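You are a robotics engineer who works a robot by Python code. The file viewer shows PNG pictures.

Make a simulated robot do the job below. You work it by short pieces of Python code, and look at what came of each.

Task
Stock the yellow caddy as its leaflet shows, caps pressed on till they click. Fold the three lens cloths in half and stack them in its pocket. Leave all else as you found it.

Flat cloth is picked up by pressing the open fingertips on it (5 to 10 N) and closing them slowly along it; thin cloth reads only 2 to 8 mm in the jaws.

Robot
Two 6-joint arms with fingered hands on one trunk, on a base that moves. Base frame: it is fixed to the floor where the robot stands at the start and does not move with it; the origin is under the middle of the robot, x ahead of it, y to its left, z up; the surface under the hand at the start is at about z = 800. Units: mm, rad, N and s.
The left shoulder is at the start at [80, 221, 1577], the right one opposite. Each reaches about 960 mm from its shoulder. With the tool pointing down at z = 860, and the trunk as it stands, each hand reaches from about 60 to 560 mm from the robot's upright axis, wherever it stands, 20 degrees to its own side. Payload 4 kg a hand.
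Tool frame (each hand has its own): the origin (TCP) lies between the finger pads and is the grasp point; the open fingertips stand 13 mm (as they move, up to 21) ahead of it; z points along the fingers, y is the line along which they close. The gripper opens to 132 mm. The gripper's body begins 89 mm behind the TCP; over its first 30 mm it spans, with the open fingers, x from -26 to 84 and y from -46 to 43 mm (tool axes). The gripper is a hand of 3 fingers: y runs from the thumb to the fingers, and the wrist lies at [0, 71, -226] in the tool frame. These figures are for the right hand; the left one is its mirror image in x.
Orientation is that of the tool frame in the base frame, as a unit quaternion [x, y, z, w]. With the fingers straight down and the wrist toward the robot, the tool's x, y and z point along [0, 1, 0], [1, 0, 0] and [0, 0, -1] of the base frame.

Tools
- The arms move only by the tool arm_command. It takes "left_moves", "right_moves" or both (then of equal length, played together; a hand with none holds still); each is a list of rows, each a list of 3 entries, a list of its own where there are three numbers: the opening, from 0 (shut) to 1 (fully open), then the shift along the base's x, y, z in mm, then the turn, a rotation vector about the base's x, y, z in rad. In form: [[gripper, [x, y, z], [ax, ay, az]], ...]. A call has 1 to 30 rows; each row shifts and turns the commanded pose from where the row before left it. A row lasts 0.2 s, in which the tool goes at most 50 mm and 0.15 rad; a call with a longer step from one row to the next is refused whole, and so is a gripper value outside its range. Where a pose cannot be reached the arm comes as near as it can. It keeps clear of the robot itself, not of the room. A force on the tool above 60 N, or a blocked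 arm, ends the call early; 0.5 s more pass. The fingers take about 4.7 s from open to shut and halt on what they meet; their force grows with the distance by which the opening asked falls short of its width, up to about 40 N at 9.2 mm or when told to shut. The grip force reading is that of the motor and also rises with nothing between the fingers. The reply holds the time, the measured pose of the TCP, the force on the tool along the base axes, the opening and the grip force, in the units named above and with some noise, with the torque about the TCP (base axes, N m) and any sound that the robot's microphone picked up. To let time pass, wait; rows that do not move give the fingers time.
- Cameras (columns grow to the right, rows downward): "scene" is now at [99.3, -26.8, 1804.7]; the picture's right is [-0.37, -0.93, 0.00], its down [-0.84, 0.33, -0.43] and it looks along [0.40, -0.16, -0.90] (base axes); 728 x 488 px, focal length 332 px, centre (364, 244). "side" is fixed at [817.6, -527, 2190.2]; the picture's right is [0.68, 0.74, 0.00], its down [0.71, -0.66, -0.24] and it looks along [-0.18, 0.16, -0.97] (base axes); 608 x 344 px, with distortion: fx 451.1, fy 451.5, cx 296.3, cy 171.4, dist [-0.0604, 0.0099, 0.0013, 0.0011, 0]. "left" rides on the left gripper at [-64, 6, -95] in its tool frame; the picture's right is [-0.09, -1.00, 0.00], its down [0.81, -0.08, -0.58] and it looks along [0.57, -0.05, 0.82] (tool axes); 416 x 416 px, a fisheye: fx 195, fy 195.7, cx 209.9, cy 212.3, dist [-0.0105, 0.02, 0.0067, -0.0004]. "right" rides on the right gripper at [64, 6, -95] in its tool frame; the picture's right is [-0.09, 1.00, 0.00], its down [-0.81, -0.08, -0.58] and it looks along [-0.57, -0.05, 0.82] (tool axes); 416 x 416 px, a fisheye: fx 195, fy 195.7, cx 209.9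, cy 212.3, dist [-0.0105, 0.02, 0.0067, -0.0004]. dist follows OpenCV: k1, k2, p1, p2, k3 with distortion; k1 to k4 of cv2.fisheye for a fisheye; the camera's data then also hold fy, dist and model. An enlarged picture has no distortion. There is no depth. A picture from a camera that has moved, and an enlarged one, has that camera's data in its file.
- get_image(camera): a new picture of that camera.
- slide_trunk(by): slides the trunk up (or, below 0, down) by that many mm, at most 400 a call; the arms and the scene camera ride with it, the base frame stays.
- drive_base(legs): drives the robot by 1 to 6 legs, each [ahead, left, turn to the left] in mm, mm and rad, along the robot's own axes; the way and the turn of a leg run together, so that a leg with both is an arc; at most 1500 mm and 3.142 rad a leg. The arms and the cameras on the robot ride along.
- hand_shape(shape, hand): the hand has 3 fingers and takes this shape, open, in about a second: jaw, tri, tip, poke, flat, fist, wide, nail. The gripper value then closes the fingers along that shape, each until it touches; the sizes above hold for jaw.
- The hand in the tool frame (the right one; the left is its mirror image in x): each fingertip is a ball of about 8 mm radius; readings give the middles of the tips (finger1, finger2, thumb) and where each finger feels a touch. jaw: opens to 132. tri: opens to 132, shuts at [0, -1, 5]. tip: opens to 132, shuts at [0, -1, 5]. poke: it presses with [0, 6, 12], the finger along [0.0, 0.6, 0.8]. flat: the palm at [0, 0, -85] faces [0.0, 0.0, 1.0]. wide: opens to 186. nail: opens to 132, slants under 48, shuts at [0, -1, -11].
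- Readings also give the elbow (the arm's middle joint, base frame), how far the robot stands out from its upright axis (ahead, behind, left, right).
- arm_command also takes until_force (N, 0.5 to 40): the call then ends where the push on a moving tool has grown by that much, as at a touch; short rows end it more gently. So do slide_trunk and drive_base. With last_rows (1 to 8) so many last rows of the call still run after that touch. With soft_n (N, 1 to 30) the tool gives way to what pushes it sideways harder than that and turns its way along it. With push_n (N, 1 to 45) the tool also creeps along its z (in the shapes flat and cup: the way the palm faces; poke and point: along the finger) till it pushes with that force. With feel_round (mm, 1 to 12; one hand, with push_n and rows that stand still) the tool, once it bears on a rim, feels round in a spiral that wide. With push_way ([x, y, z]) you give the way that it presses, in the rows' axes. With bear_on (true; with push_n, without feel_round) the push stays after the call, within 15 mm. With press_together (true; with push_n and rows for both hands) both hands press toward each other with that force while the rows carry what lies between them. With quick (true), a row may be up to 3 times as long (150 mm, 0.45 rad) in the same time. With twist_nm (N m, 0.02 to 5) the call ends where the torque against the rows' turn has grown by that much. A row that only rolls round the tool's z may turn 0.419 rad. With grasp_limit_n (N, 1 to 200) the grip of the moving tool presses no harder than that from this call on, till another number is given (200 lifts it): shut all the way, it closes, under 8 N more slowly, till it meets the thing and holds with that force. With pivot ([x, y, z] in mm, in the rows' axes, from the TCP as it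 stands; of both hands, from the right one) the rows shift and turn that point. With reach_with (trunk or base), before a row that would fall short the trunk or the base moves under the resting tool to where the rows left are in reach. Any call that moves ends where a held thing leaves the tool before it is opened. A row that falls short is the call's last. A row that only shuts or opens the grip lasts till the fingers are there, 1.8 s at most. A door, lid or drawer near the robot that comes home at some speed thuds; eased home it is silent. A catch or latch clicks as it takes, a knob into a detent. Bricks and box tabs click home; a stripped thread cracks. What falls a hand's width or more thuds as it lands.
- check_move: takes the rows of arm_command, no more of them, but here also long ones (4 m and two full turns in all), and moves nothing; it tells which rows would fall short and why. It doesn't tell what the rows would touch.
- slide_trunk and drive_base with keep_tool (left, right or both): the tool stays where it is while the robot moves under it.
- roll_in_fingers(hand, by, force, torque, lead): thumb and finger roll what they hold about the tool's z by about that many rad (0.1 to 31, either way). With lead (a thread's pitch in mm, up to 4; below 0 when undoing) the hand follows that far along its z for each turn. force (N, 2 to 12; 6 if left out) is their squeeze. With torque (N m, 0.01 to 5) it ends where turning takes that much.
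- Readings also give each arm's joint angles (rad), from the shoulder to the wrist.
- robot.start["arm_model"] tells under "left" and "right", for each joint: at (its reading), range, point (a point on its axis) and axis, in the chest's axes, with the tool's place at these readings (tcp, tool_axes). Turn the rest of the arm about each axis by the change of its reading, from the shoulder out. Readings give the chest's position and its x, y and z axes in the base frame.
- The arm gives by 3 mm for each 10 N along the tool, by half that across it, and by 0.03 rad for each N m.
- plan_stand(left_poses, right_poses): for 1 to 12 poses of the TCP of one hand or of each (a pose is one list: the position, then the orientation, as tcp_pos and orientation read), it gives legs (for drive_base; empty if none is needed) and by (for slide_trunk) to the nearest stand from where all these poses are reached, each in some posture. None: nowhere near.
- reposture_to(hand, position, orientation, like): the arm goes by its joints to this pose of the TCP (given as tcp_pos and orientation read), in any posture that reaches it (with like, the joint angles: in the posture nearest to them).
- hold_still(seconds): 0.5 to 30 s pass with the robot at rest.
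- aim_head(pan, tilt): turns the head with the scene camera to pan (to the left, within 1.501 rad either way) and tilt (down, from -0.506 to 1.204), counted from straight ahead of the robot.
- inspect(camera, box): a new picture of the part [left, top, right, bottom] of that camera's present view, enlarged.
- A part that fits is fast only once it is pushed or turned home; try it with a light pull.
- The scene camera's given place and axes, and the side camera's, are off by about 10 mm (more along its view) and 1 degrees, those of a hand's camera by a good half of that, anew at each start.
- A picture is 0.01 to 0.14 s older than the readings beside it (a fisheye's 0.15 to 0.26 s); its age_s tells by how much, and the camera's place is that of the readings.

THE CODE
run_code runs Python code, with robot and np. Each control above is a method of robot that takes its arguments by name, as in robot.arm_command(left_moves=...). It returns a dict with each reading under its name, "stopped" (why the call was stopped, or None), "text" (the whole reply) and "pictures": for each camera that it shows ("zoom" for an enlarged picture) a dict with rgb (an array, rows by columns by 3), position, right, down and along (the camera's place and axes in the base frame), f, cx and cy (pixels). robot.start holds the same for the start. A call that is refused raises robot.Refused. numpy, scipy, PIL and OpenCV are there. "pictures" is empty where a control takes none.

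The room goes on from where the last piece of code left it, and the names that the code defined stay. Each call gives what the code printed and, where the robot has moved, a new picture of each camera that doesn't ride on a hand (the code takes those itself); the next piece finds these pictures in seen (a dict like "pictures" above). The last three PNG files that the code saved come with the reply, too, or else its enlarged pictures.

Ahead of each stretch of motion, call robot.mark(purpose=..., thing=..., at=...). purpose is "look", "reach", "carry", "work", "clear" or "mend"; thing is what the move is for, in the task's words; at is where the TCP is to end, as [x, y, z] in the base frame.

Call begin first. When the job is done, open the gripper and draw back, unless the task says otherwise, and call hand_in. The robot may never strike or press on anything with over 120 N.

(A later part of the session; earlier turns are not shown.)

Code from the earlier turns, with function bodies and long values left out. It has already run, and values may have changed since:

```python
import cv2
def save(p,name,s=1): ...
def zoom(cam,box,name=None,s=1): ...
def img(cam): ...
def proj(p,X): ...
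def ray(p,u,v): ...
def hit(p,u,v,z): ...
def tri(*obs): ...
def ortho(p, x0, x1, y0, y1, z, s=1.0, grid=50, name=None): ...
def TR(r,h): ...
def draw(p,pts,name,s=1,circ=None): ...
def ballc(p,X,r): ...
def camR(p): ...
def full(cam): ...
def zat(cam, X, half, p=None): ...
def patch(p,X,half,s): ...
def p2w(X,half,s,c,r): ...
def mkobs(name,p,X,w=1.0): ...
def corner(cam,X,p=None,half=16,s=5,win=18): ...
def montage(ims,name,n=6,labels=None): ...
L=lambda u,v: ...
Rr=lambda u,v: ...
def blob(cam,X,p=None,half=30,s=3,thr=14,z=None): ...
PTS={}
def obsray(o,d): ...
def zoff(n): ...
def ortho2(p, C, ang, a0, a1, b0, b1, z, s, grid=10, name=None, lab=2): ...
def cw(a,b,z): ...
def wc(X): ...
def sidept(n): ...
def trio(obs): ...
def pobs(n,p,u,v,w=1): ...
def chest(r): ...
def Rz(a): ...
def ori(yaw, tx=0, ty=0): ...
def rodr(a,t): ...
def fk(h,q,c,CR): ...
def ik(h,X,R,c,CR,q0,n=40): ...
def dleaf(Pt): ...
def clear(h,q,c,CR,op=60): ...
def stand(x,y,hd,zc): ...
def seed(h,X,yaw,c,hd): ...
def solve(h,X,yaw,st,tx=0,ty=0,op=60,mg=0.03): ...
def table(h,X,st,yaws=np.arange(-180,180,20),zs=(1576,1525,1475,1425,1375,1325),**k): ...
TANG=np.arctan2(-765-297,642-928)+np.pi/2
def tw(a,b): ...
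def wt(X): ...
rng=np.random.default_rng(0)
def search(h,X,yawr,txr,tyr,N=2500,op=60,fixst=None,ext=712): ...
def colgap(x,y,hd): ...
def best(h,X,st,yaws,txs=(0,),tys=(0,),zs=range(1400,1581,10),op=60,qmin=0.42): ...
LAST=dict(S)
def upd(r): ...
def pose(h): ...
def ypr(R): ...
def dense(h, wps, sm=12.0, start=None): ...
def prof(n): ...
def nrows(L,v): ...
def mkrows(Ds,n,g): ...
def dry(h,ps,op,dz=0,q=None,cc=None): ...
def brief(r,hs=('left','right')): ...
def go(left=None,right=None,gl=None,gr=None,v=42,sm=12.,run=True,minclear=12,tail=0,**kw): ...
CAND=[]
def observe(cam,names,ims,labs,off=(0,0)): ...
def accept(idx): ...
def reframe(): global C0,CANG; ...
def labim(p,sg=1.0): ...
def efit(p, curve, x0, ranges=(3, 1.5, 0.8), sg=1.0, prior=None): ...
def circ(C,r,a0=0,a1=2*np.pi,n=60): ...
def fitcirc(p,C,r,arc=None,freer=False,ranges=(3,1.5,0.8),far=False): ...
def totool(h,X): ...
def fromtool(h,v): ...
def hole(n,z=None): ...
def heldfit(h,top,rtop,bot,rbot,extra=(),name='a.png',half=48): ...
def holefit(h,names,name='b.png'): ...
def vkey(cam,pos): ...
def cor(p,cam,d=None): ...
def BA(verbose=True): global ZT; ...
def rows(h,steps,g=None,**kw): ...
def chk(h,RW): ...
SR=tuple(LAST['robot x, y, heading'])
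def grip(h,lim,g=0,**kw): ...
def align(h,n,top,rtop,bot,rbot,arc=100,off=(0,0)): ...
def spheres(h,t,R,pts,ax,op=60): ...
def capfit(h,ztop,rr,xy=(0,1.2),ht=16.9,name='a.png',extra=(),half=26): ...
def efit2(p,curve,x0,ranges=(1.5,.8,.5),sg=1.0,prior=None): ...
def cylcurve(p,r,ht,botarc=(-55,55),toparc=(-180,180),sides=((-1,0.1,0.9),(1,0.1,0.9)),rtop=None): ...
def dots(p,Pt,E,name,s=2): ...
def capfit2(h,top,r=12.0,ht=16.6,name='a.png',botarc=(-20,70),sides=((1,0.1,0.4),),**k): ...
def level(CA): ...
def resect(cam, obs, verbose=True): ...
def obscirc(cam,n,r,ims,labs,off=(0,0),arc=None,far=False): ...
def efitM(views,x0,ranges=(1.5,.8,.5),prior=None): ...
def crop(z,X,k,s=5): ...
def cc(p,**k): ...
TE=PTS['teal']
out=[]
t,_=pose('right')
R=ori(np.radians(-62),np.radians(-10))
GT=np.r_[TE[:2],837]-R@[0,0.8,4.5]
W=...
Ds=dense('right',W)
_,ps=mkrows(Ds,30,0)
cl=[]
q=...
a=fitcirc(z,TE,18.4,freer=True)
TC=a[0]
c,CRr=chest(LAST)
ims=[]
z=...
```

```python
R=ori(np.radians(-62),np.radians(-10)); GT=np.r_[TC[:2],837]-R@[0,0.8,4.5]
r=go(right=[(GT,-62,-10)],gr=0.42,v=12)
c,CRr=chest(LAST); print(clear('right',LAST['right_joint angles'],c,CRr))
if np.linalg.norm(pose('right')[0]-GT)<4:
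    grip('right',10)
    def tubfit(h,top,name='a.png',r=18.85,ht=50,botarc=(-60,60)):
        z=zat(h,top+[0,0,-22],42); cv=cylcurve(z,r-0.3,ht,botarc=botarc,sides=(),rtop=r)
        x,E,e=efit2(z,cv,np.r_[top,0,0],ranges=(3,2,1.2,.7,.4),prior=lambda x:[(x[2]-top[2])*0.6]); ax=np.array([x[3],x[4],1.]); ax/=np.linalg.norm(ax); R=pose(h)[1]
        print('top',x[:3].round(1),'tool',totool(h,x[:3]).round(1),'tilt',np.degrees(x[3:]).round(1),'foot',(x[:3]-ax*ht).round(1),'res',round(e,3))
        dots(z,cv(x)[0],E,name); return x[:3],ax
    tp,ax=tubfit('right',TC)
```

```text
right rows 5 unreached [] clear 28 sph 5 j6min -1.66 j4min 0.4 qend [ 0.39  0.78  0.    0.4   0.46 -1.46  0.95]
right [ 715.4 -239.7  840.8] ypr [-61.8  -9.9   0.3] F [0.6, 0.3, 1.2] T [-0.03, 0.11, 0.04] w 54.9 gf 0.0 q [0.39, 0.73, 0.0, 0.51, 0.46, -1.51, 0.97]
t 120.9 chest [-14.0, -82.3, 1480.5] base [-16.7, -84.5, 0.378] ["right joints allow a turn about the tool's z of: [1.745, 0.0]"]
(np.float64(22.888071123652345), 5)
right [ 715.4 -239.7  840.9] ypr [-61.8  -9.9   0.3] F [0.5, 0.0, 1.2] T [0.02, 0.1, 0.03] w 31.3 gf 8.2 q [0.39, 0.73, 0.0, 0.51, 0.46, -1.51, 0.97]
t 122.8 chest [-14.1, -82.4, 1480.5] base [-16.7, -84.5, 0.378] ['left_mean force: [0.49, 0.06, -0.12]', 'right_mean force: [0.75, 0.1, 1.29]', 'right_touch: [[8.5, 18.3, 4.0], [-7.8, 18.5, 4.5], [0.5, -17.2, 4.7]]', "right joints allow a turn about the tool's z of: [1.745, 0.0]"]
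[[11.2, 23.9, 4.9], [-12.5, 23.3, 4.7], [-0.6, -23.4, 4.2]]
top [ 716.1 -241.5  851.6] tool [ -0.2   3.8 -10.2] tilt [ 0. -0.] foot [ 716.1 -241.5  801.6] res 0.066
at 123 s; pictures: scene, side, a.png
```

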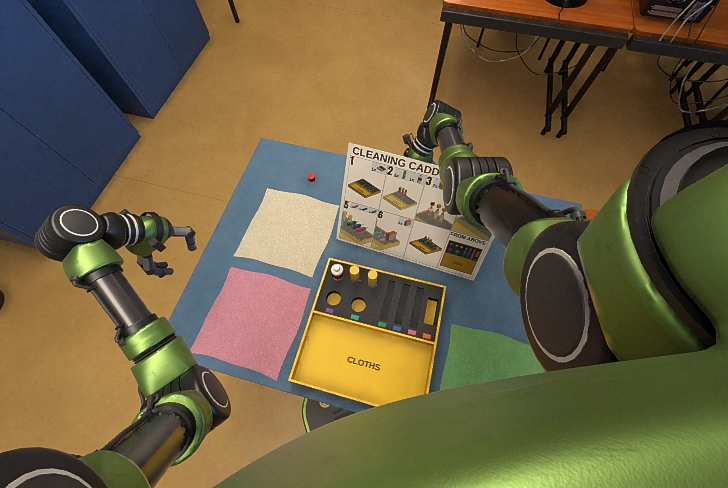

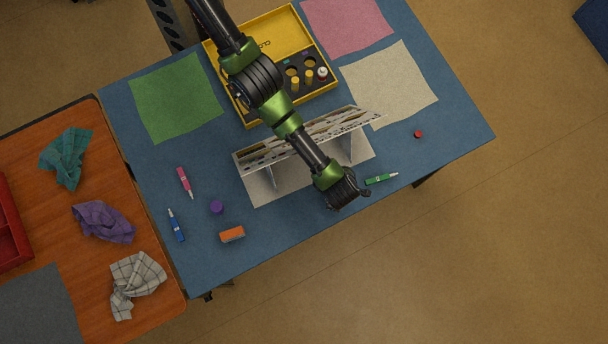

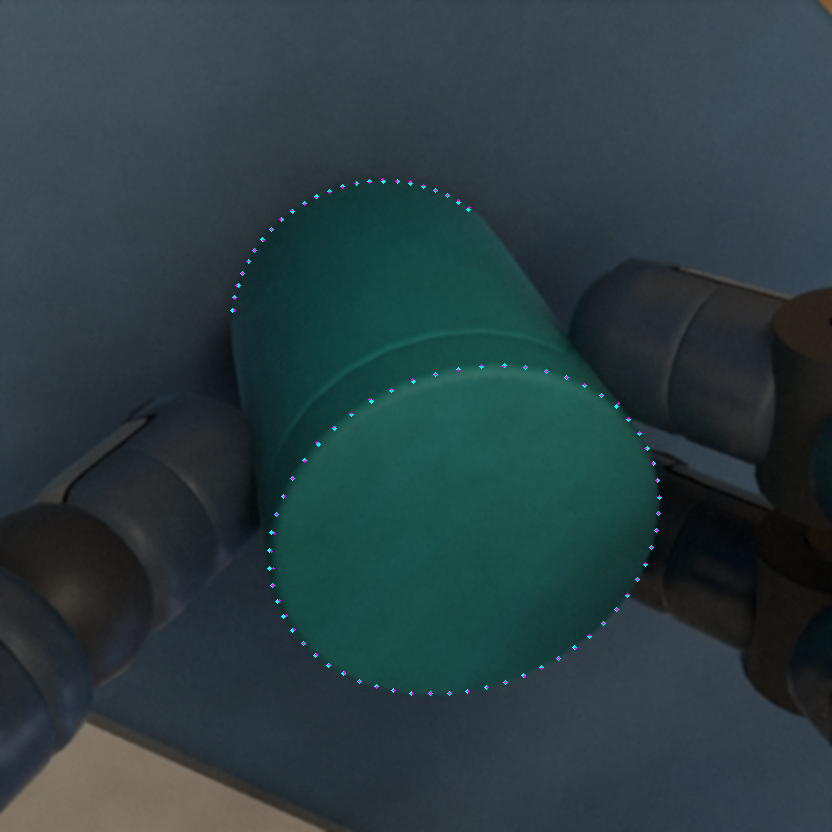

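```python
TEAL_T=totool('right',tp); TEAL_A=pose('right')[1].T@ax
zs=zat('side',[765,-90,815],50); ortho2(zs,[762,-95],np.radians(64),-60,80,-30,30,816,6,grid=5,name='a.png')
def colgap(x,y,hd):
    return min(-wt(np.array([x,y])+Rz(hd)[:2,:2]@[a,s*120])[0] for s in(-1,1) for a in(-62,-200))
def search(h,X,yawr,txr,tyr,N=3000,op=40,brange=(-690,-395),hdr=(-1.2,0.9),top=3):
    lo=np.array([-120,brange[0],hdr[0],1250,yawr[0],txr[0],tyr[0]]); hi=np.array([0,brange[1],hdr[1],1580,yawr[1],txr[1],tyr[1]])
    def ev(v):
        x,y=tw(v[0],v[1]); hd=v[2]+TANG
        if colgap(x,y,hd)<30: return -999,None
        r=solve(h,X,np.radians(v[4]),(x,y,hd,v[3]),np.radians(v[5]),np.radians(v[6]),op)
        if r is None or r[0][3]<0.38: return -999,None
        return r[1][0],(np.round([x,y,hd,v[3]],2).tolist(),v[4:].round().tolist(),r[0].round(2).tolist(),r[1][1])
    pop=[(ev(v),v) for v in lo+(hi-lo)*rng.random((N,7))]; pop.sort(key=lambda a:-a[0][0])
    for (b,inf),v in pop[:top]:
        for it in range(500):
            w=np.clip(v+(hi-lo)*rng.normal(size=7)*0.06*(1-it/550),lo,hi); e,i2=ev(w)
            if e>b: b,inf,v=e,i2,w
        print(h,round(b),inf)
GP=[762,-97,814]
for ty in (10,20,30):
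    print('ty',ty); search('left',GP,(153,155),(-8,8),(-ty,ty),top=2); search('left',GP,(-27,-25),(-10,8),(-ty,ty),top=2)
```

```text
ty 10
left 2 ([91.28, 113.59, -0.51, 1250.0], [155.0, -8.0, 10.0], [-0.07, 0.57, 0.0, 1.37, 0.07, -1.36, -2.93], 3)
left -27 ([-44.65, -36.49, -0.97, 1259.24], [153.0, -8.0, 7.0], [0.83, 0.55, 0.0, 1.38, 0.27, -1.43, 2.88], 5)
left 4 ([64.06, 120.92, -0.71, 1378.34], [-25.0, -7.0, -10.0], [0.18, 0.86, 0.0, 0.46, 0.19, -1.88, 0.03], 6)
left -3 ([1.36, 37.3, -1.0, 1445.86], [-25.0, -10.0, -1.0], [0.67, 0.76, 0.0, 0.46, -0.04, -1.75, -0.11], 5)
ty 20
left 10 ([30.5, -16.54, -0.02, 1250.0], [153.0, -8.0, 20.0], [-0.3, 1.05, 0.0, 0.45, 0.44, -1.0, 2.97], 3)
left 11 ([50.2, -3.72, -0.13, 1339.16], [154.0, -8.0, 20.0], [-0.21, 0.85, 0.0, 0.57, 0.44, -0.92, 2.97], 3)
left 36 ([91.28, 113.59, -0.41, 1307.55], [-27.0, -10.0, -20.0], [-0.11, 0.93, 0.0, 0.52, 0.34, -1.96, -0.02], 7)
left -7 ([46.83, -18.51, -0.56, 1407.07], [-25.0, -7.0, 3.0], [0.14, 0.82, 0.0, 0.46, -0.05, -1.86, -0.0], 5)
ty 30
left 40 ([32.16, 11.16, -0.41, 1421.73], [154.0, -3.0, 30.0], [0.15, 0.71, 0.0, 0.52, 0.81, -0.76, 2.67], 3)
left 40 ([3.99, 114.28, -1.06, 1396.41], [155.0, -8.0, 30.0], [0.83, 0.51, 0.0, 0.96, 0.63, -1.03, 2.91], 3)
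left -14 ([-25.79, -3.08, -1.01, 1405.52], [-25.0, -6.0, 15.0], [0.65, 0.81, 0.0, 0.46, -0.26, -1.85, 0.01], 5)
left -7 ([-28.43, 1.62, -1.14, 1418.6], [-26.0, -6.0, 6.0], [0.88, 0.79, 0.0, 0.47, -0.2, -1.84, -0.15], 6)
at 123 s; pictures: a.png
```

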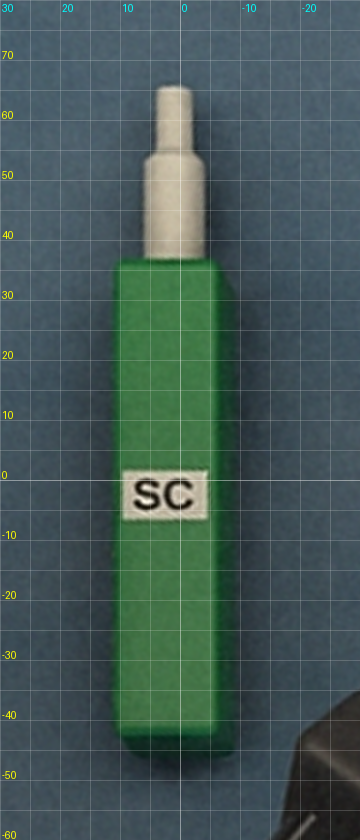

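```python
PENG=np.array([758.7,-96.2,816]); eg=np.array([np.cos(np.radians(64)),np.sin(np.radians(64)),0])
for off in (12,22):
  for ylo,ty in ((154,12),(154,18),(140,12),(140,18),(125,8)):
    print('off',off,'yaw>=',ylo,'ty<=',ty); search('left',PENG+eg*off,(ylo,155),(-7,7),(-ty,ty),top=2,N=1500)
```

```text
off 12 yaw>= 154 ty<= 12
left 12 ([91.28, 113.59, -0.51, 1250.0], [155.0, -7.0, 12.0], [-0.04, 0.54, 0.0, 1.41, 0.11, -1.36, -2.94], 2)
left -11 ([39.16, 30.93, -0.6, 1504.38], [155.0, 7.0, 12.0], [0.26, 0.41, 0.0, 0.82, 0.51, -0.46, 2.76], 2)
off 12 yaw>= 154 ty<= 18
left 14 ([-26.44, 44.66, -0.39, 1308.03], [154.0, -7.0, 18.0], [0.05, 0.96, 0.0, 0.45, 0.41, -0.89, 2.97], 3)
left 9 ([-23.37, 29.3, -0.16, 1300.8], [155.0, 7.0, 18.0], [-0.18, 0.9, 0.0, 0.55, 0.49, -0.69, 2.9], 2)
off 12 yaw>= 140 ty<= 12
left 16 ([75.87, 93.66, -0.54, 1316.47], [140.0, -5.0, 12.0], [0.06, 0.51, 0.0, 1.26, 0.31, -1.21, 2.97], 3)
left 16 ([11.83, 125.46, -0.57, 1250.0], [140.0, -4.0, 12.0], [0.1, 0.74, 0.0, 1.06, 0.31, -1.23, 2.97], 2)
off 12 yaw>= 140 ty<= 18
left 39 ([71.29, 118.97, -0.3, 1273.18], [140.0, 6.0, 18.0], [-0.19, 0.62, 0.0, 1.15, 0.45, -1.03, 2.97], 2)
left 38 ([25.41, 131.33, -0.45, 1250.0], [140.0, -6.0, 18.0], [-0.02, 0.84, 0.0, 0.85, 0.41, -1.17, 2.97], 3)
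off 12 yaw>= 125 ty<= 8
left 26 ([91.28, 113.59, -0.33, 1290.75], [125.0, 7.0, 8.0], [-0.19, 0.55, 0.0, 1.24, 0.47, -1.1, 2.69], 2)
left 26 ([70.55, 119.17, -0.46, 1250.0], [125.0, 7.0, 8.0], [-0.04, 0.54, 0.0, 1.37, 0.46, -1.22, 2.73], 2)
off 22 yaw>= 154 ty<= 12
left 1 ([-15.5, 32.49, -0.4, 1350.59], [154.0, -7.0, 12.0], [0.05, 0.89, 0.0, 0.49, 0.31, -0.83, 2.97], 2)
left 0 ([-24.48, 144.76, -1.0, 1497.78], [154.0, 7.0, 12.0], [0.64, 0.57, 0.0, 0.56, 0.61, -0.38, 2.65], 2)
off 22 yaw>= 154 ty<= 18
left 22 ([-21.61, 141.53, -1.02, 1403.72], [155.0, -7.0, 18.0], [0.71, 0.6, 0.0, 0.85, 0.4, -0.92, 2.97], 3)
left 19 ([59.67, 6.74, -0.03, 1340.71], [154.0, -1.0, 18.0], [-0.31, 0.78, 0.0, 0.7, 0.42, -0.84, 2.97], 2)
off 22 yaw>= 140 ty<= 12
left 24 ([81.05, 108.67, -0.23, 1288.02], [140.0, -1.0, 12.0], [-0.28, 0.7, 0.0, 1.01, 0.32, -1.07, 2.97], 2)
left 24 ([78.73, 116.97, -0.12, 1259.97], [140.0, -3.0, 12.0], [-0.4, 0.87, 0.0, 0.79, 0.31, -1.04, 2.97], 2)
off 22 yaw>= 140 ty<= 18
left 47 ([30.42, 129.98, -0.26, 1250.0], [140.0, 7.0, 18.0], [-0.2, 0.8, 0.0, 0.89, 0.5, -0.96, 2.89], 0)
left 48 ([60.26, 121.81, -0.29, 1250.0], [140.0, 5.0, 18.0], [-0.18, 0.68, 0.0, 1.12, 0.45, -1.08, 2.97], 0)
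off 22 yaw>= 125 ty<= 8
left 35 ([84.34, 113.9, -0.24, 1258.71], [125.0, 7.0, 8.0], [-0.26, 0.64, 0.0, 1.17, 0.47, -1.13, 2.69], 0)
left 35 ([83.8, 115.6, -0.22, 1261.28], [125.0, 7.0, 8.0], [-0.29, 0.67, 0.0, 1.12, 0.48, -1.11, 2.68], 2)
at 123 s; pictures: none, as the robot has not moved
```

```python
Y=np.arange(-180,180,20); Z=(1500,1460,1420,1380,1340,1300,1260)
x,y=tw(-20,-440); SA=(x,y,-0.30); print(SA,colgap(*SA))
table('left',[744.6,107.5,816],SA,yaws=Y,zs=Z,op=40)
table('left',hole('red',905).round(),SA,yaws=Y,zs=Z,op=30)
table('right',[489,-521,843],SA,yaws=Y,zs=Z)
table('right',hole('pur',880).round(),SA,yaws=Y,zs=Z)
table('right',hole('teal',880).round(),SA,yaws=Y,zs=Z,tx=np.radians(-10))
def col(h,X,yaw,st,tx=0,ty=0,zs=Z): 
    rs=[solve(h,X,np.radians(yaw),(*st,zc),np.radians(tx),np.radians(ty),40) for zc in zs]; print(h,np.round(X),yaw,[None if r is None else (round(r[1][0]),r[0][[1,3,5,6]].round(1).tolist()) for r in rs])
for yaw in(75,-105):
    col('right',[456,-657,817],yaw,SA); col('right',[348,-540,817],yaw,SA); col('right',cw(55,-184,850),yaw,SA); col('right',cw(68,-263,880),yaw,SA)
col('right',[581,-544,840],158,SA); col('right',[581,-544,840],-22,SA)
for yaw,ty in((140,15),(135,12),(130,10),(140,18)): col('left',PENG+eg*20,yaw,SA,0,ty)
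col('left',cw(75,-144,850),75,SA,0,12)
```

```text
(np.float64(60.27101404284309), np.float64(75.33756623344215), -0.3) 77.52618849176933
left [744.6, 107.5, 816] (np.float64(60.27101404284309), np.float64(75.33756623344215), -0.3)
      -180 -160 -140 -120 -100  -80  -60  -40  -20    0   20   40   60   80  100  120  140  160
1500    70   50   36    .    .    .    .    .    .    .    .    .    .    .  135  135  119    .
1460    70   49   35   33   39    .    .    .    .    .    .    .    .  135  135  135  119    .
1420    69   49   35   33   39   48    .    .    .    .    .  131  135  135  135  135  119    .
1380    69   48   35   34   39   48   66   88    .    .  133  131  135  135  135  135  118    .
1340    69   48   35   34   39   49    .    .    .    .    .    .  135  135  135  135  118    .
1300    69   48   35   34   39    .    .    .    .    .    .    .  135  135  135  135  118    .
1260    69   48   35   35   40    .    .    .    .    .    .    .    .  135  135  135  118    .
left [396.  10. 905.] (np.float64(60.27101404284309), np.float64(75.33756623344215), -0.3)
      -180 -160 -140 -120 -100  -80  -60  -40  -20    0   20   40   60   80  100  120  140  160
1500   104  112  124    .    .    .    .    .    .    .    .  118  120  121  125  113  105  102
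1460   104  112  124    .    .    .    .    .    .    .    .  118  120  121  125  113  105  102
1420   104  112    .    .    .    .    .    .    .    .    .  118  120  121  125    .  105  102
1380   104  112    .    .    .    .    .    .    .    .    .    .  120  121  125    .  105  102
1340   105    .    .    .    .    .    .    .    .    .    .    .  120  121  125    .  105  102
1300   105    .    .    .    .    .    .    .    .    .    .    .    .  122  125    .  105  102
1260     .    .    .    .    .    .    .    .    .    .    .    .    .  121  125    .    .  102
right [489, -521, 843] (np.float64(60.27101404284309), np.float64(75.33756623344215), -0.3)
      -180 -160 -140 -120 -100  -80  -60  -40  -20    0   20   40   60   80  100  120  140  160
1500    62   64   64   64    .    .    .    .    .    .    .  -13  -24  -30  -13    8    .   55
1460    62   64   64   64   64    .    .    .    .    .   -7  -18  -23  -30  -13    8    .   55
1420    63   64   64   63   63   59    .    .    .   11  -10  -20  -22  -30  -14    8    .   55
1380    63   64   64   64    .    .    .    .    .    .  -11  -22  -21  -30  -14    8    .   55
1340    63   64   64   64    .    .    .    .    .    .    .  -23  -20  -30  -14    8    .   55
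1300    63   64   63    .    .    .    .    .    .    .    .    .  -20  -30  -15    7    .   55
1260    62   64   64    .    .    .    .    .    .    .    .    .  -23  -30  -15    8    .   55
right [329.  20. 880.] (np.float64(60.27101404284309), np.float64(75.33756623344215), -0.3)
      -180 -160 -140 -120 -100  -80  -60  -40  -20    0   20   40   60   80  100  120  140  160
1500   142  151    .  168  166  160  146  137    .    .    .    .    .    .    .  152  142  139
1460   142  151    .  168  166  160  146    .    .    .    .    .    .    .    .  152  142  139
1420   142  151    .  168  166  160  146    .    .    .    .    .    .    .    .    .  142  139
1380   142  151    .  168  166  160  146    .    .    .    .    .    .    .    .    .  142  139
1340   142  151    .  168  166  160    .    .    .    .    .    .    .    .    .    .  142  139
1300   142  151    .  168  166  160    .    .    .    .    .    .    .    .    .    .    .  139
1260   142  151    .  168  166    .    .    .    .    .    .    .    .    .    .    .    .  139
right [311. -47. 880.] (np.float64(60.27101404284309), np.float64(75.33756623344215), -0.3)
      -180 -160 -140 -120 -100  -80  -60  -40  -20    0   20   40   60   80  100  120  140  160
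1500   128    .  154  160  164  160  151  143    .    .    .    .    .  172  155  139  129  125
1460   128    .  154  161  164  160  151    .    .    .    .    .    .    .  155  139  129  125
1420   128    .  154  160  164  160  151    .    .    .    .    .    .    .    .  139  129  125
1380   128    .  154  160  164  160    .    .    .    .    .    .    .    .    .  139  129  125
1340   128    .  154  160  164  160    .    .    .    .    .    .    .    .    .    .  129  125
1300   128    .  154  160  164    .    .    .    .    .    .    .    .    .    .    .    .  125
1260     .    .    .    .    .    .    .    .    .    .    .    .    .    .    .    .    .    .
right [ 456 -657  817] 75 [None, None, (95, [0.7, 0.7, -1.1, -1.9]), (94, [0.6, 0.9, -1.2, -2.0]), (93, [0.6, 1.0, -1.3, -2.1]), (90, [0.6, 1.2, -1.4, -2.1]), (79, [0.6, 1.2, -1.5, -2.2])]
right [ 348 -540  817] 75 [(77, [0.2, 1.2, -1.1, -1.9]), (77, [0.1, 1.4, -1.2, -2.0]), (76, [0.1, 1.5, -1.3, -2.1]), (76, [0.1, 1.6, -1.4, -2.1]), (76, [0.1, 1.7, -1.5, -2.2]), (76, [0.2, 1.8, -1.6, -2.3]), (76, [0.2, 1.9, -1.7, -2.3])]
right [ 299. -162.  850.] 75 [(140, [-0.3, 1.8, -1.9, -1.1]), (140, [-0.3, 2.0, -1.9, -1.2]), None, None, None, None, None]
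right [ 290. -242.  880.] 75 [(135, [-0.4, 2.0, -1.7, -1.4]), (135, [-0.4, 2.1, -1.8, -1.5]), (135, [-0.4, 2.2, -1.9, -1.6]), None, None, None, None]
right [ 456 -657  817] -105 [None, None, None, None, None, None, None]
right [ 348 -540  817] -105 [(89, [0.5, 0.8, -1.8, 0.8]), (89, [0.4, 1.0, -1.9, 0.8]), None, None, None, None, None]
right [ 299. -162.  850.] -105 [(124, [-0.4, 1.9, -1.5, 1.5]), (124, [-0.4, 2.0, -1.6, 1.5]), (124, [-0.4, 2.1, -1.7, 1.6]), (124, [-0.4, 2.3, -1.8, 1.7]), (124, [-0.4, 2.4, -1.9, 1.8]), None, None]
right [ 290. -242.  880.] -105 [(122, [-0.3, 1.9, -1.8, 1.3]), (123, [-0.4, 2.1, -1.9, 1.4]), None, None, None, None, None]
right [ 581 -544  840] 158 [None, (24, [0.6, 0.8, -0.7, 2.7]), (23, [0.6, 1.0, -0.9, 2.7]), (22, [0.5, 1.1, -1.0, 2.8]), (21, [0.5, 1.2, -1.1, 2.8]), (20, [0.6, 1.3, -1.2, 2.8]), (20, [0.6, 1.4, -1.3, 2.9])]
right [ 581 -544  840] -22 [None, None, None, None, None, None, None]
left [767. -78. 816.] 140 [None, None, (26, [0.8, 0.4, -0.7, 2.6]), (27, [0.7, 0.7, -0.9, 2.7]), (28, [0.7, 0.9, -1.0, 2.8]), (30, [0.7, 1.0, -1.1, 2.9]), (31, [0.7, 1.1, -1.2, 2.9])]
left [767. -78. 816.] 135 [None, None, None, (22, [0.7, 0.7, -0.9, 2.7]), (23, [0.7, 0.9, -1.0, 2.7]), (25, [0.7, 1.0, -1.1, 2.8]), (26, [0.7, 1.1, -1.2, 2.8])]
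left [767. -78. 816.] 130 [None, None, None, (20, [0.7, 0.7, -0.9, 2.6]), (21, [0.7, 0.9, -1.0, 2.6]), (23, [0.7, 1.0, -1.1, 2.7]), (25, [0.7, 1.1, -1.2, 2.8])]
left [767. -78. 816.] 140 [None, None, None, (38, [0.7, 0.7, -0.9, 2.7]), (39, [0.7, 0.9, -1.0, 2.8]), (40, [0.7, 1.0, -1.1, 2.9]), (42, [0.7, 1.1, -1.2, 2.9])]
left [ 329. -129.  850.] 75 [(85, [0.0, 1.5, -1.2, 2.3]), (85, [0.0, 1.6, -1.3, 2.4]), (86, [0.0, 1.7, -1.4, 2.4]), (85, [0.0, 1.8, -1.5, 2.5]), (85, [0.0, 1.9, -1.6, 2.6]), (85, [0.1, 2.0, -1.7, 2.6]), (85, [0.1, 2.1, -1.7, 2.7])]
at 123 s; pictures: none, as the robot has not moved
```

```python
t,_=pose('right')
W=[([t[0]-1,t[1]-3,905],-62,-10),([712,-300,922],-66,-10),([688,-430,930],-80,-10),([600,-548,928],-104,-10),([450,-562,922],-130,-10),([362,-450,922],-132,-10),([378,-300,925],-104,-10),([388,-215,925],-80,-10)]
robot.mark(purpose='carry',thing='teal tub',at=[311,-47,849])
_=go(right=W,run=False)
```

```text
right rows 27 unreached [] clear 26 sph 16 j6min -1.85 j4min 0.53 qend [ 0.32 -0.33  0.    2.14  0.54 -1.84  1.59]
check: every row is in reach
right fingertips at the last pose, as now bent (base frame): [[404.0, -237.0, 924.0], [380.0, -242.0, 925.0], [384.0, -193.0, 917.0]]
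at 123 s; pictures: scene, side
```

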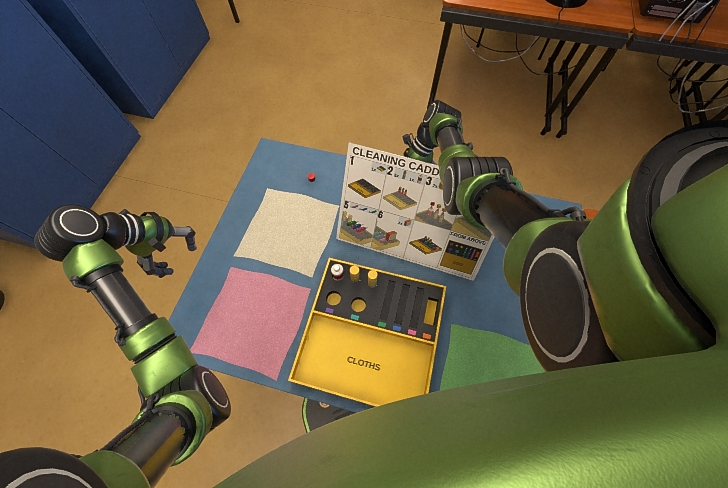

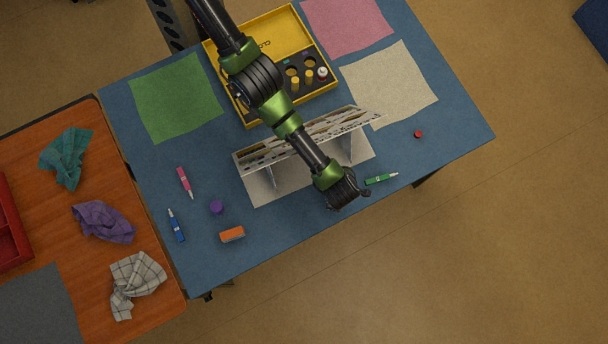

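```python
r=go(right=W)
def drive_to(x,y,hd,**k):
    x0,y0,h0=LAST['robot x, y, heading']; dh=hd-h0; v=Rz(-(h0+dh/2))[:2,:2]@[x-x0,y-y0]/np.sinc(dh/2/np.pi); print('leg',v.round(1),round(dh,3))
    r=upd(robot.drive_base(legs=[[float(v[0]),float(v[1]),float(dh)]],**k)); brief(r); return r
if r and not r['stopped']:
    x,y=tw(-22,-430); robot.mark(purpose='reach',thing='red cap',at=[745,107,816])
    r=drive_to(x,y,-0.30)
    ims=[];labs=[];n0=len(CAND)
    observe('scene',['c3','p2','tg_pu','tg_te','tg_gr','pur'],ims,labs); montage(ims,'a.png',6,labs)
```

```text
right rows 27 unreached [] clear 26 sph 16 j6min -1.85 j4min 0.53 qend [ 0.32 -0.33  0.    2.14  0.54 -1.84  1.59]
check: every row is in reach
right fingertips at the last pose, as now bent (base frame): [[404.0, -237.0, 924.0], [380.0, -242.0, 925.0], [384.0, -193.0, 917.0]]
right [ 387.6 -215.2  926.2] ypr [-79.9  -9.9  -0.4] F [0.6, 0.1, -0.3] T [0.0, 0.11, 0.01] w 32.9 gf 10.0 q [0.33, -0.33, 0.0, 2.15, 0.55, -1.85, 1.6]
t 129.3 chest [-16.2, -82.3, 1480.5] base [-16.7, -84.5, 0.378] ['right_touch: [[8.5, 17.3, 3.7], [-8.8, 18.7, 3.2], [1.0, -18.3, 4.7]]', "right joints allow a turn about the tool's z of: [0.175, -0.175]"]
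leg [ 85.8 170.1] -0.678
left [ 655.2  173.  1005.6] ypr [97.  0.  0.] F [0.3, -0.1, -0.2] T [0.01, 0.06, -0.02] w 52.7 gf 0.0 q [0.26, 0.21, 0.0, 1.8, 0.71, -1.79, 1.98]
right [ 289.4 -279.   925.3] ypr [-119.6   -9.8   -0.3] F [0.7, -0.6, 0.1] T [0.12, 0.11, 0.0] w 32.5 gf 10.4 q [0.33, -0.33, 0.0, 2.15, 0.55, -1.85, 1.59]
t 131.8 chest [62.3, 80.8, 1480.5] base [59.1, 80.2, -0.312] ['right_touch: [[9.0, 18.3, 4.4], [-7.9, 18.0, 4.6], [1.5, -18.2, 5.3]]']
121 scene c3 [0.4 0.6] 0
122 scene p2 [0.3 0.6] 0
123 scene tg_pu [0.3 0.6] 16.0
124 scene tg_te [0.5 0.5] 15.7
125 scene tg_gr [0.4 0.6] 15.7
126 scene pur [0.5 0.4] 37.0
at 132 s; pictures: scene, side, a.png
```

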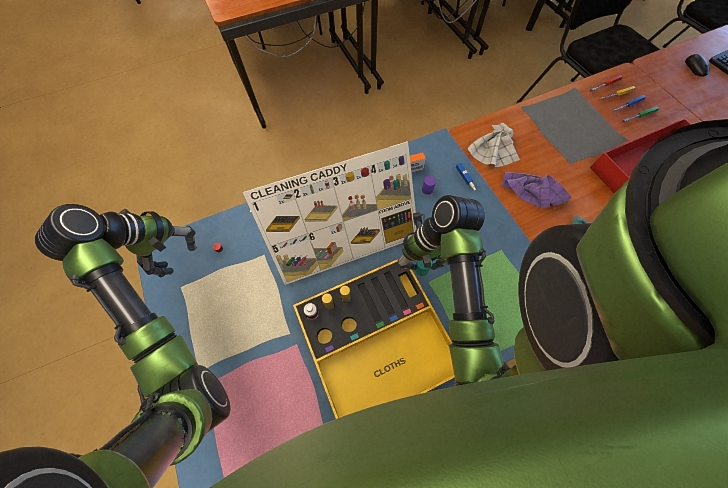

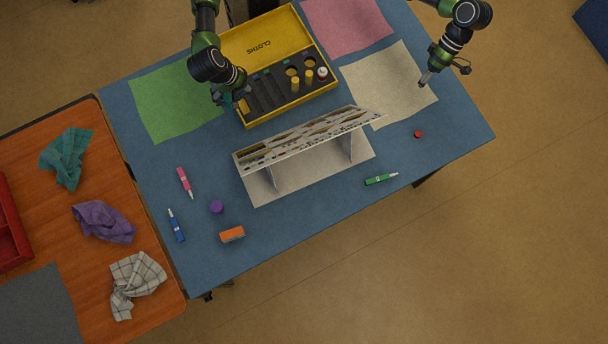

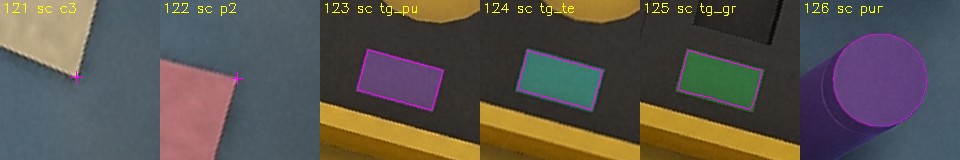

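```python
SA=tuple(LAST['robot x, y, heading']); RC=PTS['rc']
for yaw in (20,25,30,35,40): col('left',hole('red',912),yaw,SA,-4,0,zs=(1480,))
col('left',[RC[0],RC[1],815],100,SA,zs=(1480,))
R=ori(np.radians(100)); G=np.r_[(RC-R@[0,1.2,0])[:2],846]
r=go(left=[([725,120,915],99),([G[0]-2,G[1]+1,872],100),(G,100)],gl=0.3,tail=2)
z=zat('left',RC,30); a=fitcirc(z,RC,11,freer=True); print(a[0].round(1),a[1],a[3],(a[0]-RC).round(1)); YC=a[0]
b=fitcirc(z,np.r_[a[0][:2],800.4],a[1],arc=60); print(b[0].round(1))
draw(z,[a[2],b[2]],'a.png',1.5); save(full('left'),'b.png',2)
```

```text
left [396.  10. 912.] 20 [None]
left [396.  10. 912.] 25 [(114, [-0.1, 1.9, -2.0, 1.4])]
left [396.  10. 912.] 30 [(117, [-0.1, 1.9, -1.9, 1.5])]
left [396.  10. 912.] 35 [(120, [-0.1, 1.9, -1.9, 1.5])]
left [396.  10. 912.] 40 [(123, [-0.2, 1.9, -1.8, 1.6])]
left [745. 108. 815.] 100 [(135, [0.5, 0.8, -1.1, 1.6])]
left rows 8 unreached [] clear 107 sph 16 j6min -1.76 j4min 0.92 qend [ 0.14  0.48  0.    0.92  0.7  -1.22  1.73]
check: every row is in reach
left fingertips at the last pose, as now bent (base frame): [[751.0, 142.0, 840.0], [728.0, 138.0, 840.0], [752.0, 72.0, 841.0]]
left [745.4 107.  845.2] ypr [99.8  0.1  0.2] F [0.2, 0.0, 0.0] T [0.0, 0.04, 0.0] w 39.7 gf 0.0 q [0.14, 0.47, 0.0, 0.95, 0.7, -1.24, 1.73]
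t 133.9 chest [64.1, 81.4, 1480.5] base [59.3, 80.4, -0.312] ['left_mean force: [0.29, -0.13, -0.26]', 'right_mean force: [0.96, -0.8, 0.35]', 'right_touch: [[9.0, 17.9, 4.0], [-9.3, 17.8, 3.4], [1.2, -17.8, 5.3]]', "left joints allow a turn about the tool's z of: [0.873, -0.873]"]
[746.1 107.3 817.4] 11.484091488996919 0.04 [ 1.5 -0.2  0. ]
[746.2 107.4 800.4]
at 134 s; pictures: scene, side, a.png, b.png
```

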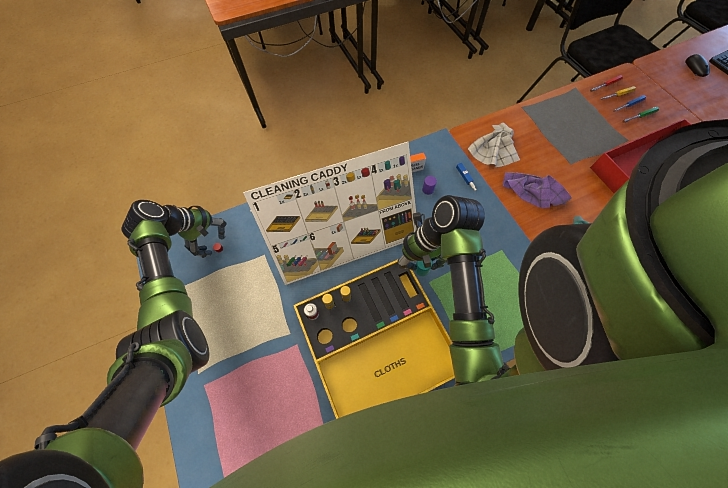

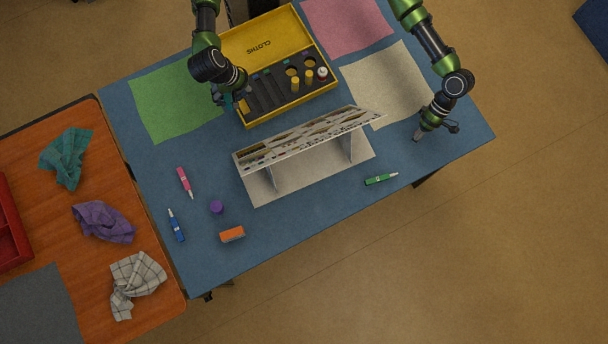

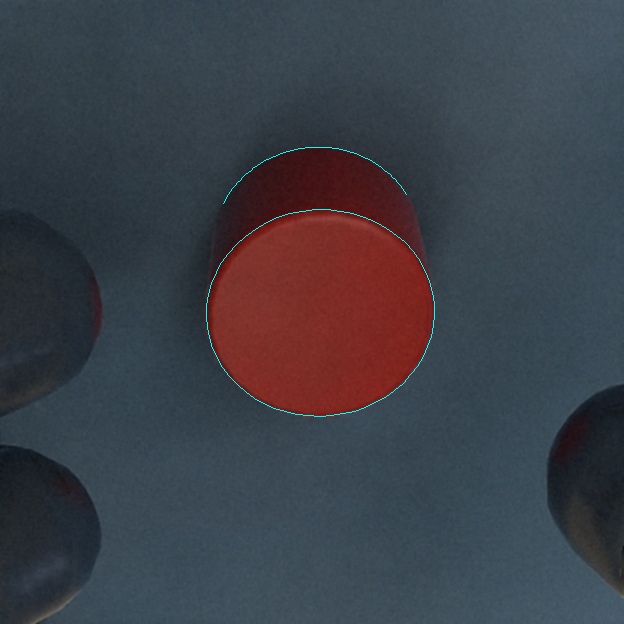

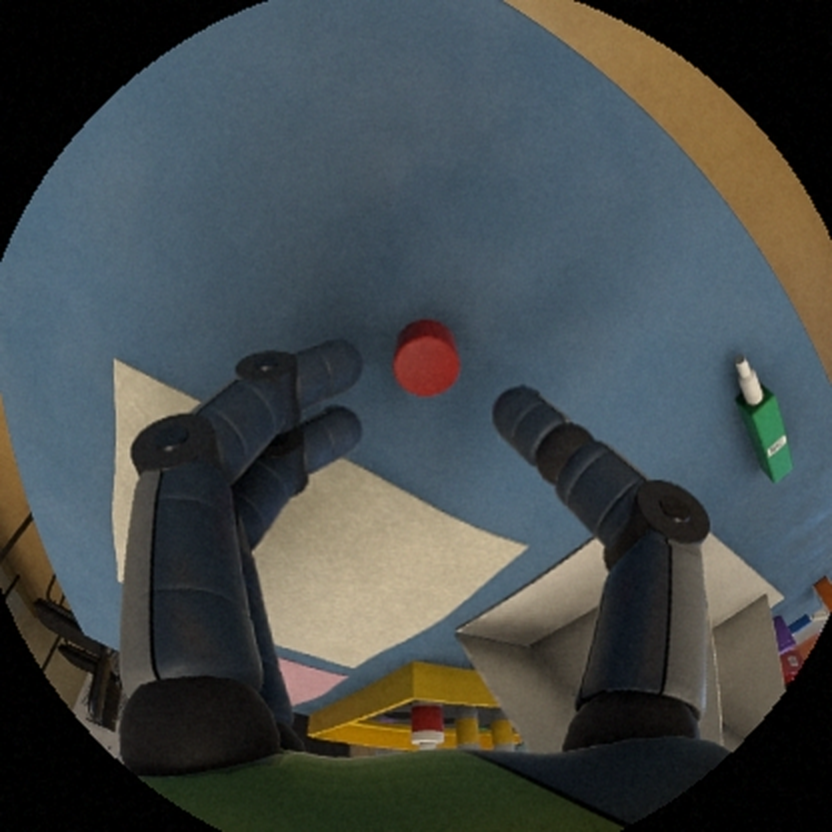

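```python
R=ori(np.radians(100)); G=np.r_[(YC-R@[0,1.4,0])[:2],816]
r=go(left=[(G,100)],gl=0.26,v=14)
grip('left',12)
tp,ax=capfit2('left',fromtool('left',[0,1.5,-1.5]),r=11.48,ht=17.0,botarc=(-70,20),sides=((-1,0.1,0.4),))
CT=totool('left',tp); CA=pose('left')[1].T@ax; RIM=CT-CA*17; print(RIM,level(CA))
```

```text
left rows 3 unreached [] clear 131 sph 12 j6min -1.2 j4min 0.76 qend [ 0.14  0.52  0.    0.76  0.73 -1.13  1.65]
left [746.8 106.1 816.2] ypr [ 1.003e+02 -2.000e-01 -1.000e-01] F [0.3, -0.2, 0.3] T [0.04, 0.04, 0.0] w 35.6 gf 0.1 q [0.14, 0.5, 0.0, 0.8, 0.72, -1.14, 1.66]
t 135.0 chest [64.2, 81.4, 1480.5] base [59.3, 80.4, -0.312] ['right_touch: [[9.9, 18.2, 3.9], [-9.4, 17.8, 3.5], [0.3, -17.5, 4.2]]', "left joints allow a turn about the tool's z of: [0.524, -0.873]"]
left [746.4 105.8 816.1] ypr [100.3  -0.2  -0.2] F [0.3, -0.4, 0.2] T [0.06, 0.04, 0.0] w 15.8 gf 12.0 q [0.14, 0.5, 0.0, 0.8, 0.72, -1.14, 1.66]
t 136.7 chest [64.2, 81.4, 1480.5] base [59.3, 80.4, -0.312] ['left_mean force: [0.34, -0.24, 0.3]', 'left_touch: [[-6.6, 14.8, 4.2], [8.3, 11.9, 4.0], [-0.7, -7.4, 3.2]]', 'right_mean force: [0.96, -0.79, 0.36]', 'right_touch: [[8.6, 17.9, 3.5], [-8.3, 18.1, 4.1], [1.3, -18.0, 5.1]]', "left joints allow a turn about the tool's z of: [0.524, -0.873]"]
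[[-12.7, 17.1, 4.6], [12.0, 16.9, 5.2], [0.6, -12.7, 2.7]]
top [747.2 109.1 821.2] tool [-1.4  3.1 -5.1] tilt deg (base x,y) [ 4.9 -4.9] tool [-4.1 -5.5] rim [745.8 110.5 804.3] res 0.108
[-0.17057044  4.72119483 11.79649456] (np.float64(5.513375314374198), np.float64(-4.117648165272795))
at 137 s; pictures: scene, side, a.png
```

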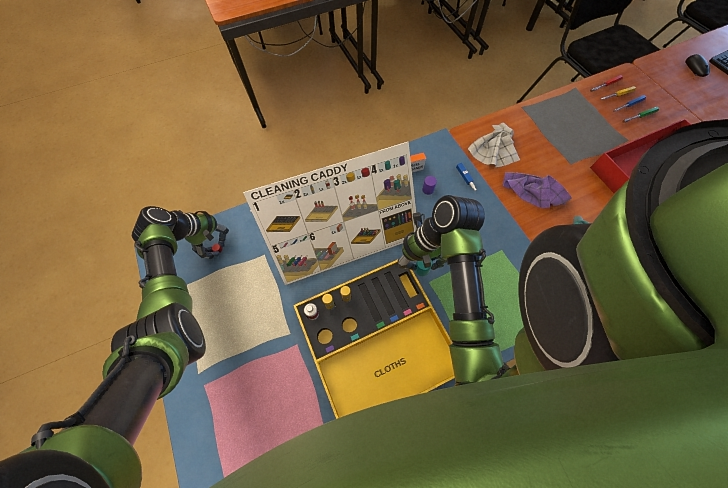

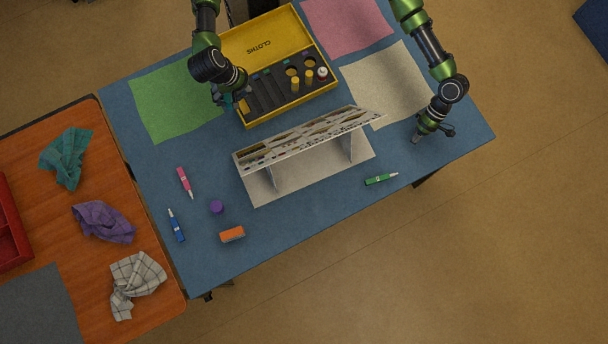

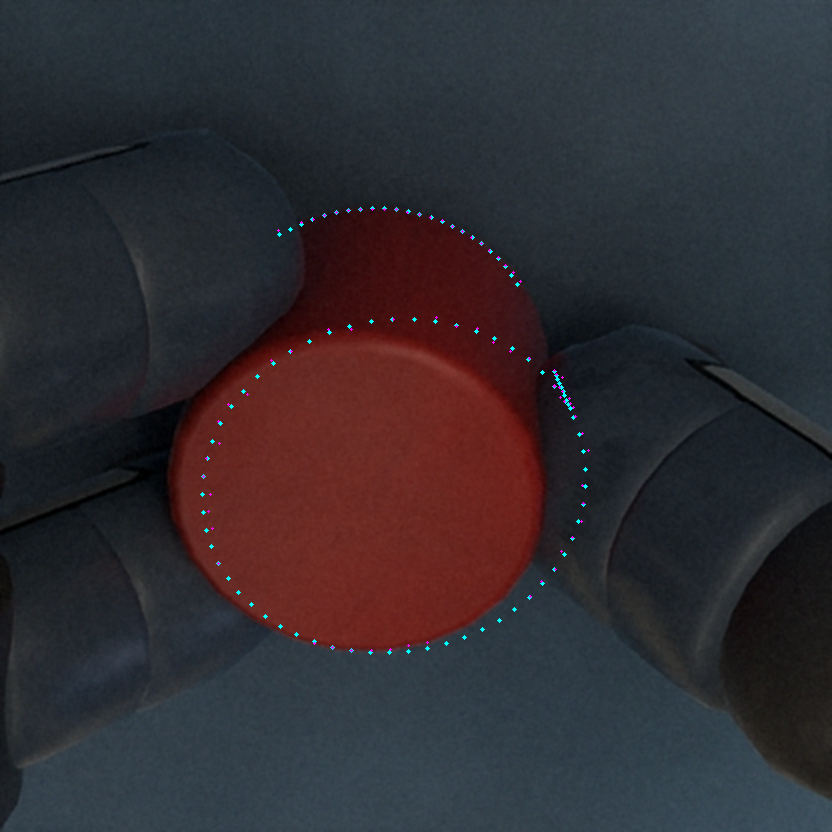

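```python
tp,ax=capfit2('left',fromtool('left',[0,5.3,-2.5]),r=11.48,ht=17.0,botarc=(-70,20),sides=((-1,0.1,0.4),),name='c.png')
CT=totool('left',tp); CA=pose('left')[1].T@ax; RIM=CT-CA*17; tx,ty=level(CA); print(RIM,tx,ty)
ob=[]
for cam in('scene','side'):
    z=zat(cam,PTS['top_red'],20); a=fitcirc(z,PTS['top_red'],6.8,ranges=(2,1,.7)); ob.append(mkobs('x',z,a[0]))
print(trio(ob),PTS['top_red'])
```

```text
top [745.4 111.1 820. ] tool [-0.   5.4 -3.9] tilt deg (base x,y) [-0.4  4.3] tool [-0.7  4.5] rim [745.5 109.8 803. ] res 0.037
[ 0.19644208  4.0438061  13.09373429] -4.54170515376803 -0.6668882683827025
(array([395.81621823,   9.29449828, 889.0140586 ]), [0.4, 0.4]) [395.4147728    8.7749883  888.80449633]
at 137 s; pictures: c.png
```

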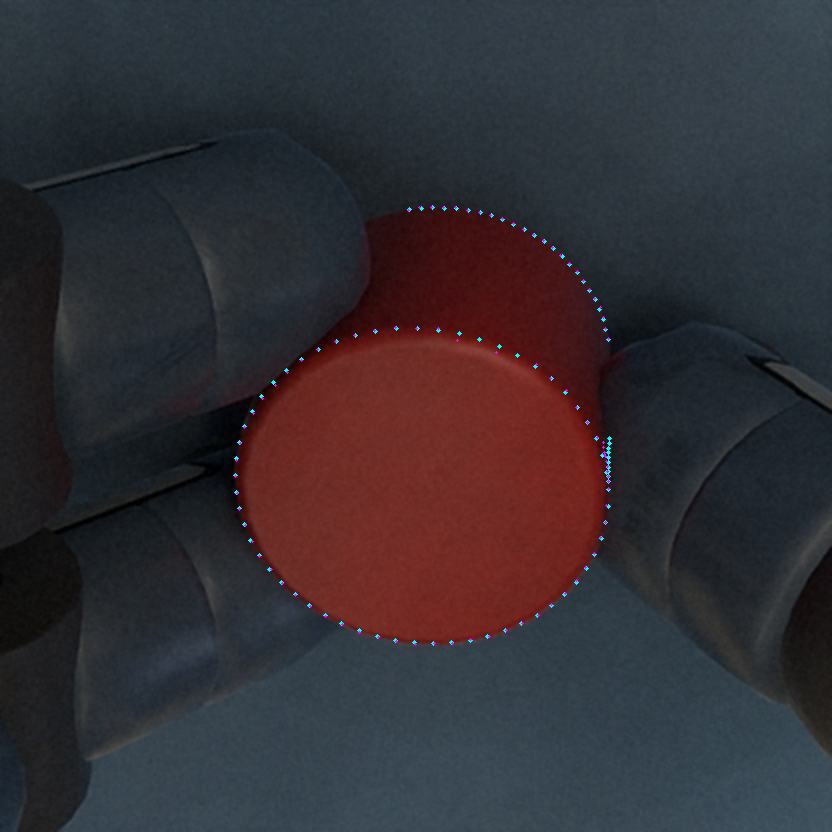

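```python
N=PTS['top_red']; R=ori(np.radians(30),np.radians(tx),np.radians(ty)); G=N+[0,0,11]-R@RIM; t,_=pose('left')
W=[([t[0]-3,t[1]+3,850],100),([620,150,890],84,-2),([470,110,918],52,tx,ty),([G[0]+6,G[1]+14,925],32,tx,ty),(G,30,tx,ty)]
robot.mark(purpose='carry',thing='red cap',at=[G[0],G[1],890])
r=go(left=W,v=40,sm=8,tail=2)
ims=[];labs=[];n0=len(CAND)
observe('left',['c3','p2','tg_pu','tg_te','tg_gr','tg_bl','tg_pi','tg_or','c2','p3'],ims,labs,off=(1,0))
obscirc('left','h_pur',20.05,ims,labs,(1,0)); obscirc('left','h_teal',20.05,ims,labs,(1,0)); obscirc('left','top_red',6.8,ims,labs,(1,0),arc=45)
montage(ims,'b.png',7,labs)
tp,ax=capfit2('left',fromtool('left',CT),r=11.48,ht=17.0,botarc=(-70,20),sides=((-1,0.1,0.4),))
```

```text
left rows 15 unreached [] clear 76 sph 16 j6min -1.93 j4min 0.83 qend [-0.48 -0.14  0.    1.93  0.64 -1.89  1.49]
check: every row is in reach
left fingertips at the last pose, as now bent (base frame): [[412.0, 4.0, 909.0], [400.0, 25.0, 909.0], [380.0, -1.0, 909.0]]
left [391.    6.  912.9] ypr [30.2 -4.2 -0.5] F [0.1, 0.1, -0.3] T [0.0, 0.05, 0.0] w 15.2 gf 12.2 q [-0.48, -0.14, 0.0, 1.94, 0.64, -1.89, 1.49]
t 140.2 chest [62.7, 81.2, 1480.5] base [59.3, 80.4, -0.312] ['left_mean force: [0.29, -0.26, -0.24]', 'left_touch: [[-6.8, 12.8, 4.7], [7.5, 11.3, 3.6], [-1.3, -8.2, 3.2]]', 'right_mean force: [0.9, -0.75, 0.33]', 'right_touch: [[8.9, 18.5, 3.5], [-8.3, 17.9, 4.4], [1.1, -17.8, 5.0]]', "left joints allow a turn about the tool's z of: [0.175, -1.396]"]
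127 left c3 [ 0.8 -1.7] 0
128 left p2 [ 0.9 -0.1] 0
129 left tg_pu [0.6 2.1] 19.3
130 left tg_te [-0.5 -1.7] 15.6
131 left tg_gr [-0.7 -1.1] 15.3
132 left tg_bl [-0.7 -0.9] 15.5
133 left tg_pi [-0.7 -0.6] 15.2
134 left tg_or [ 0.9 -0.1] 44.8
135 left c2 [ 0.9 -0.1] 0
136 left p3 [ 0.7 -2.1] 0
137 left h_pur [-0.7 -1.9] 0.12
138 left h_teal [-0.7 -1.5] 0.07
139 left top_red [-0.9 -1.7] 0.03
top [392.3   7.5 916.6] tool [ 0.6  2.2 -3.5] tilt deg (base x,y) [-5.   2.2] tool [3.9 1. ] rim [393.8   6.9 899.6] res 0.053
at 140 s; pictures: scene, side, b.png, a.png
```

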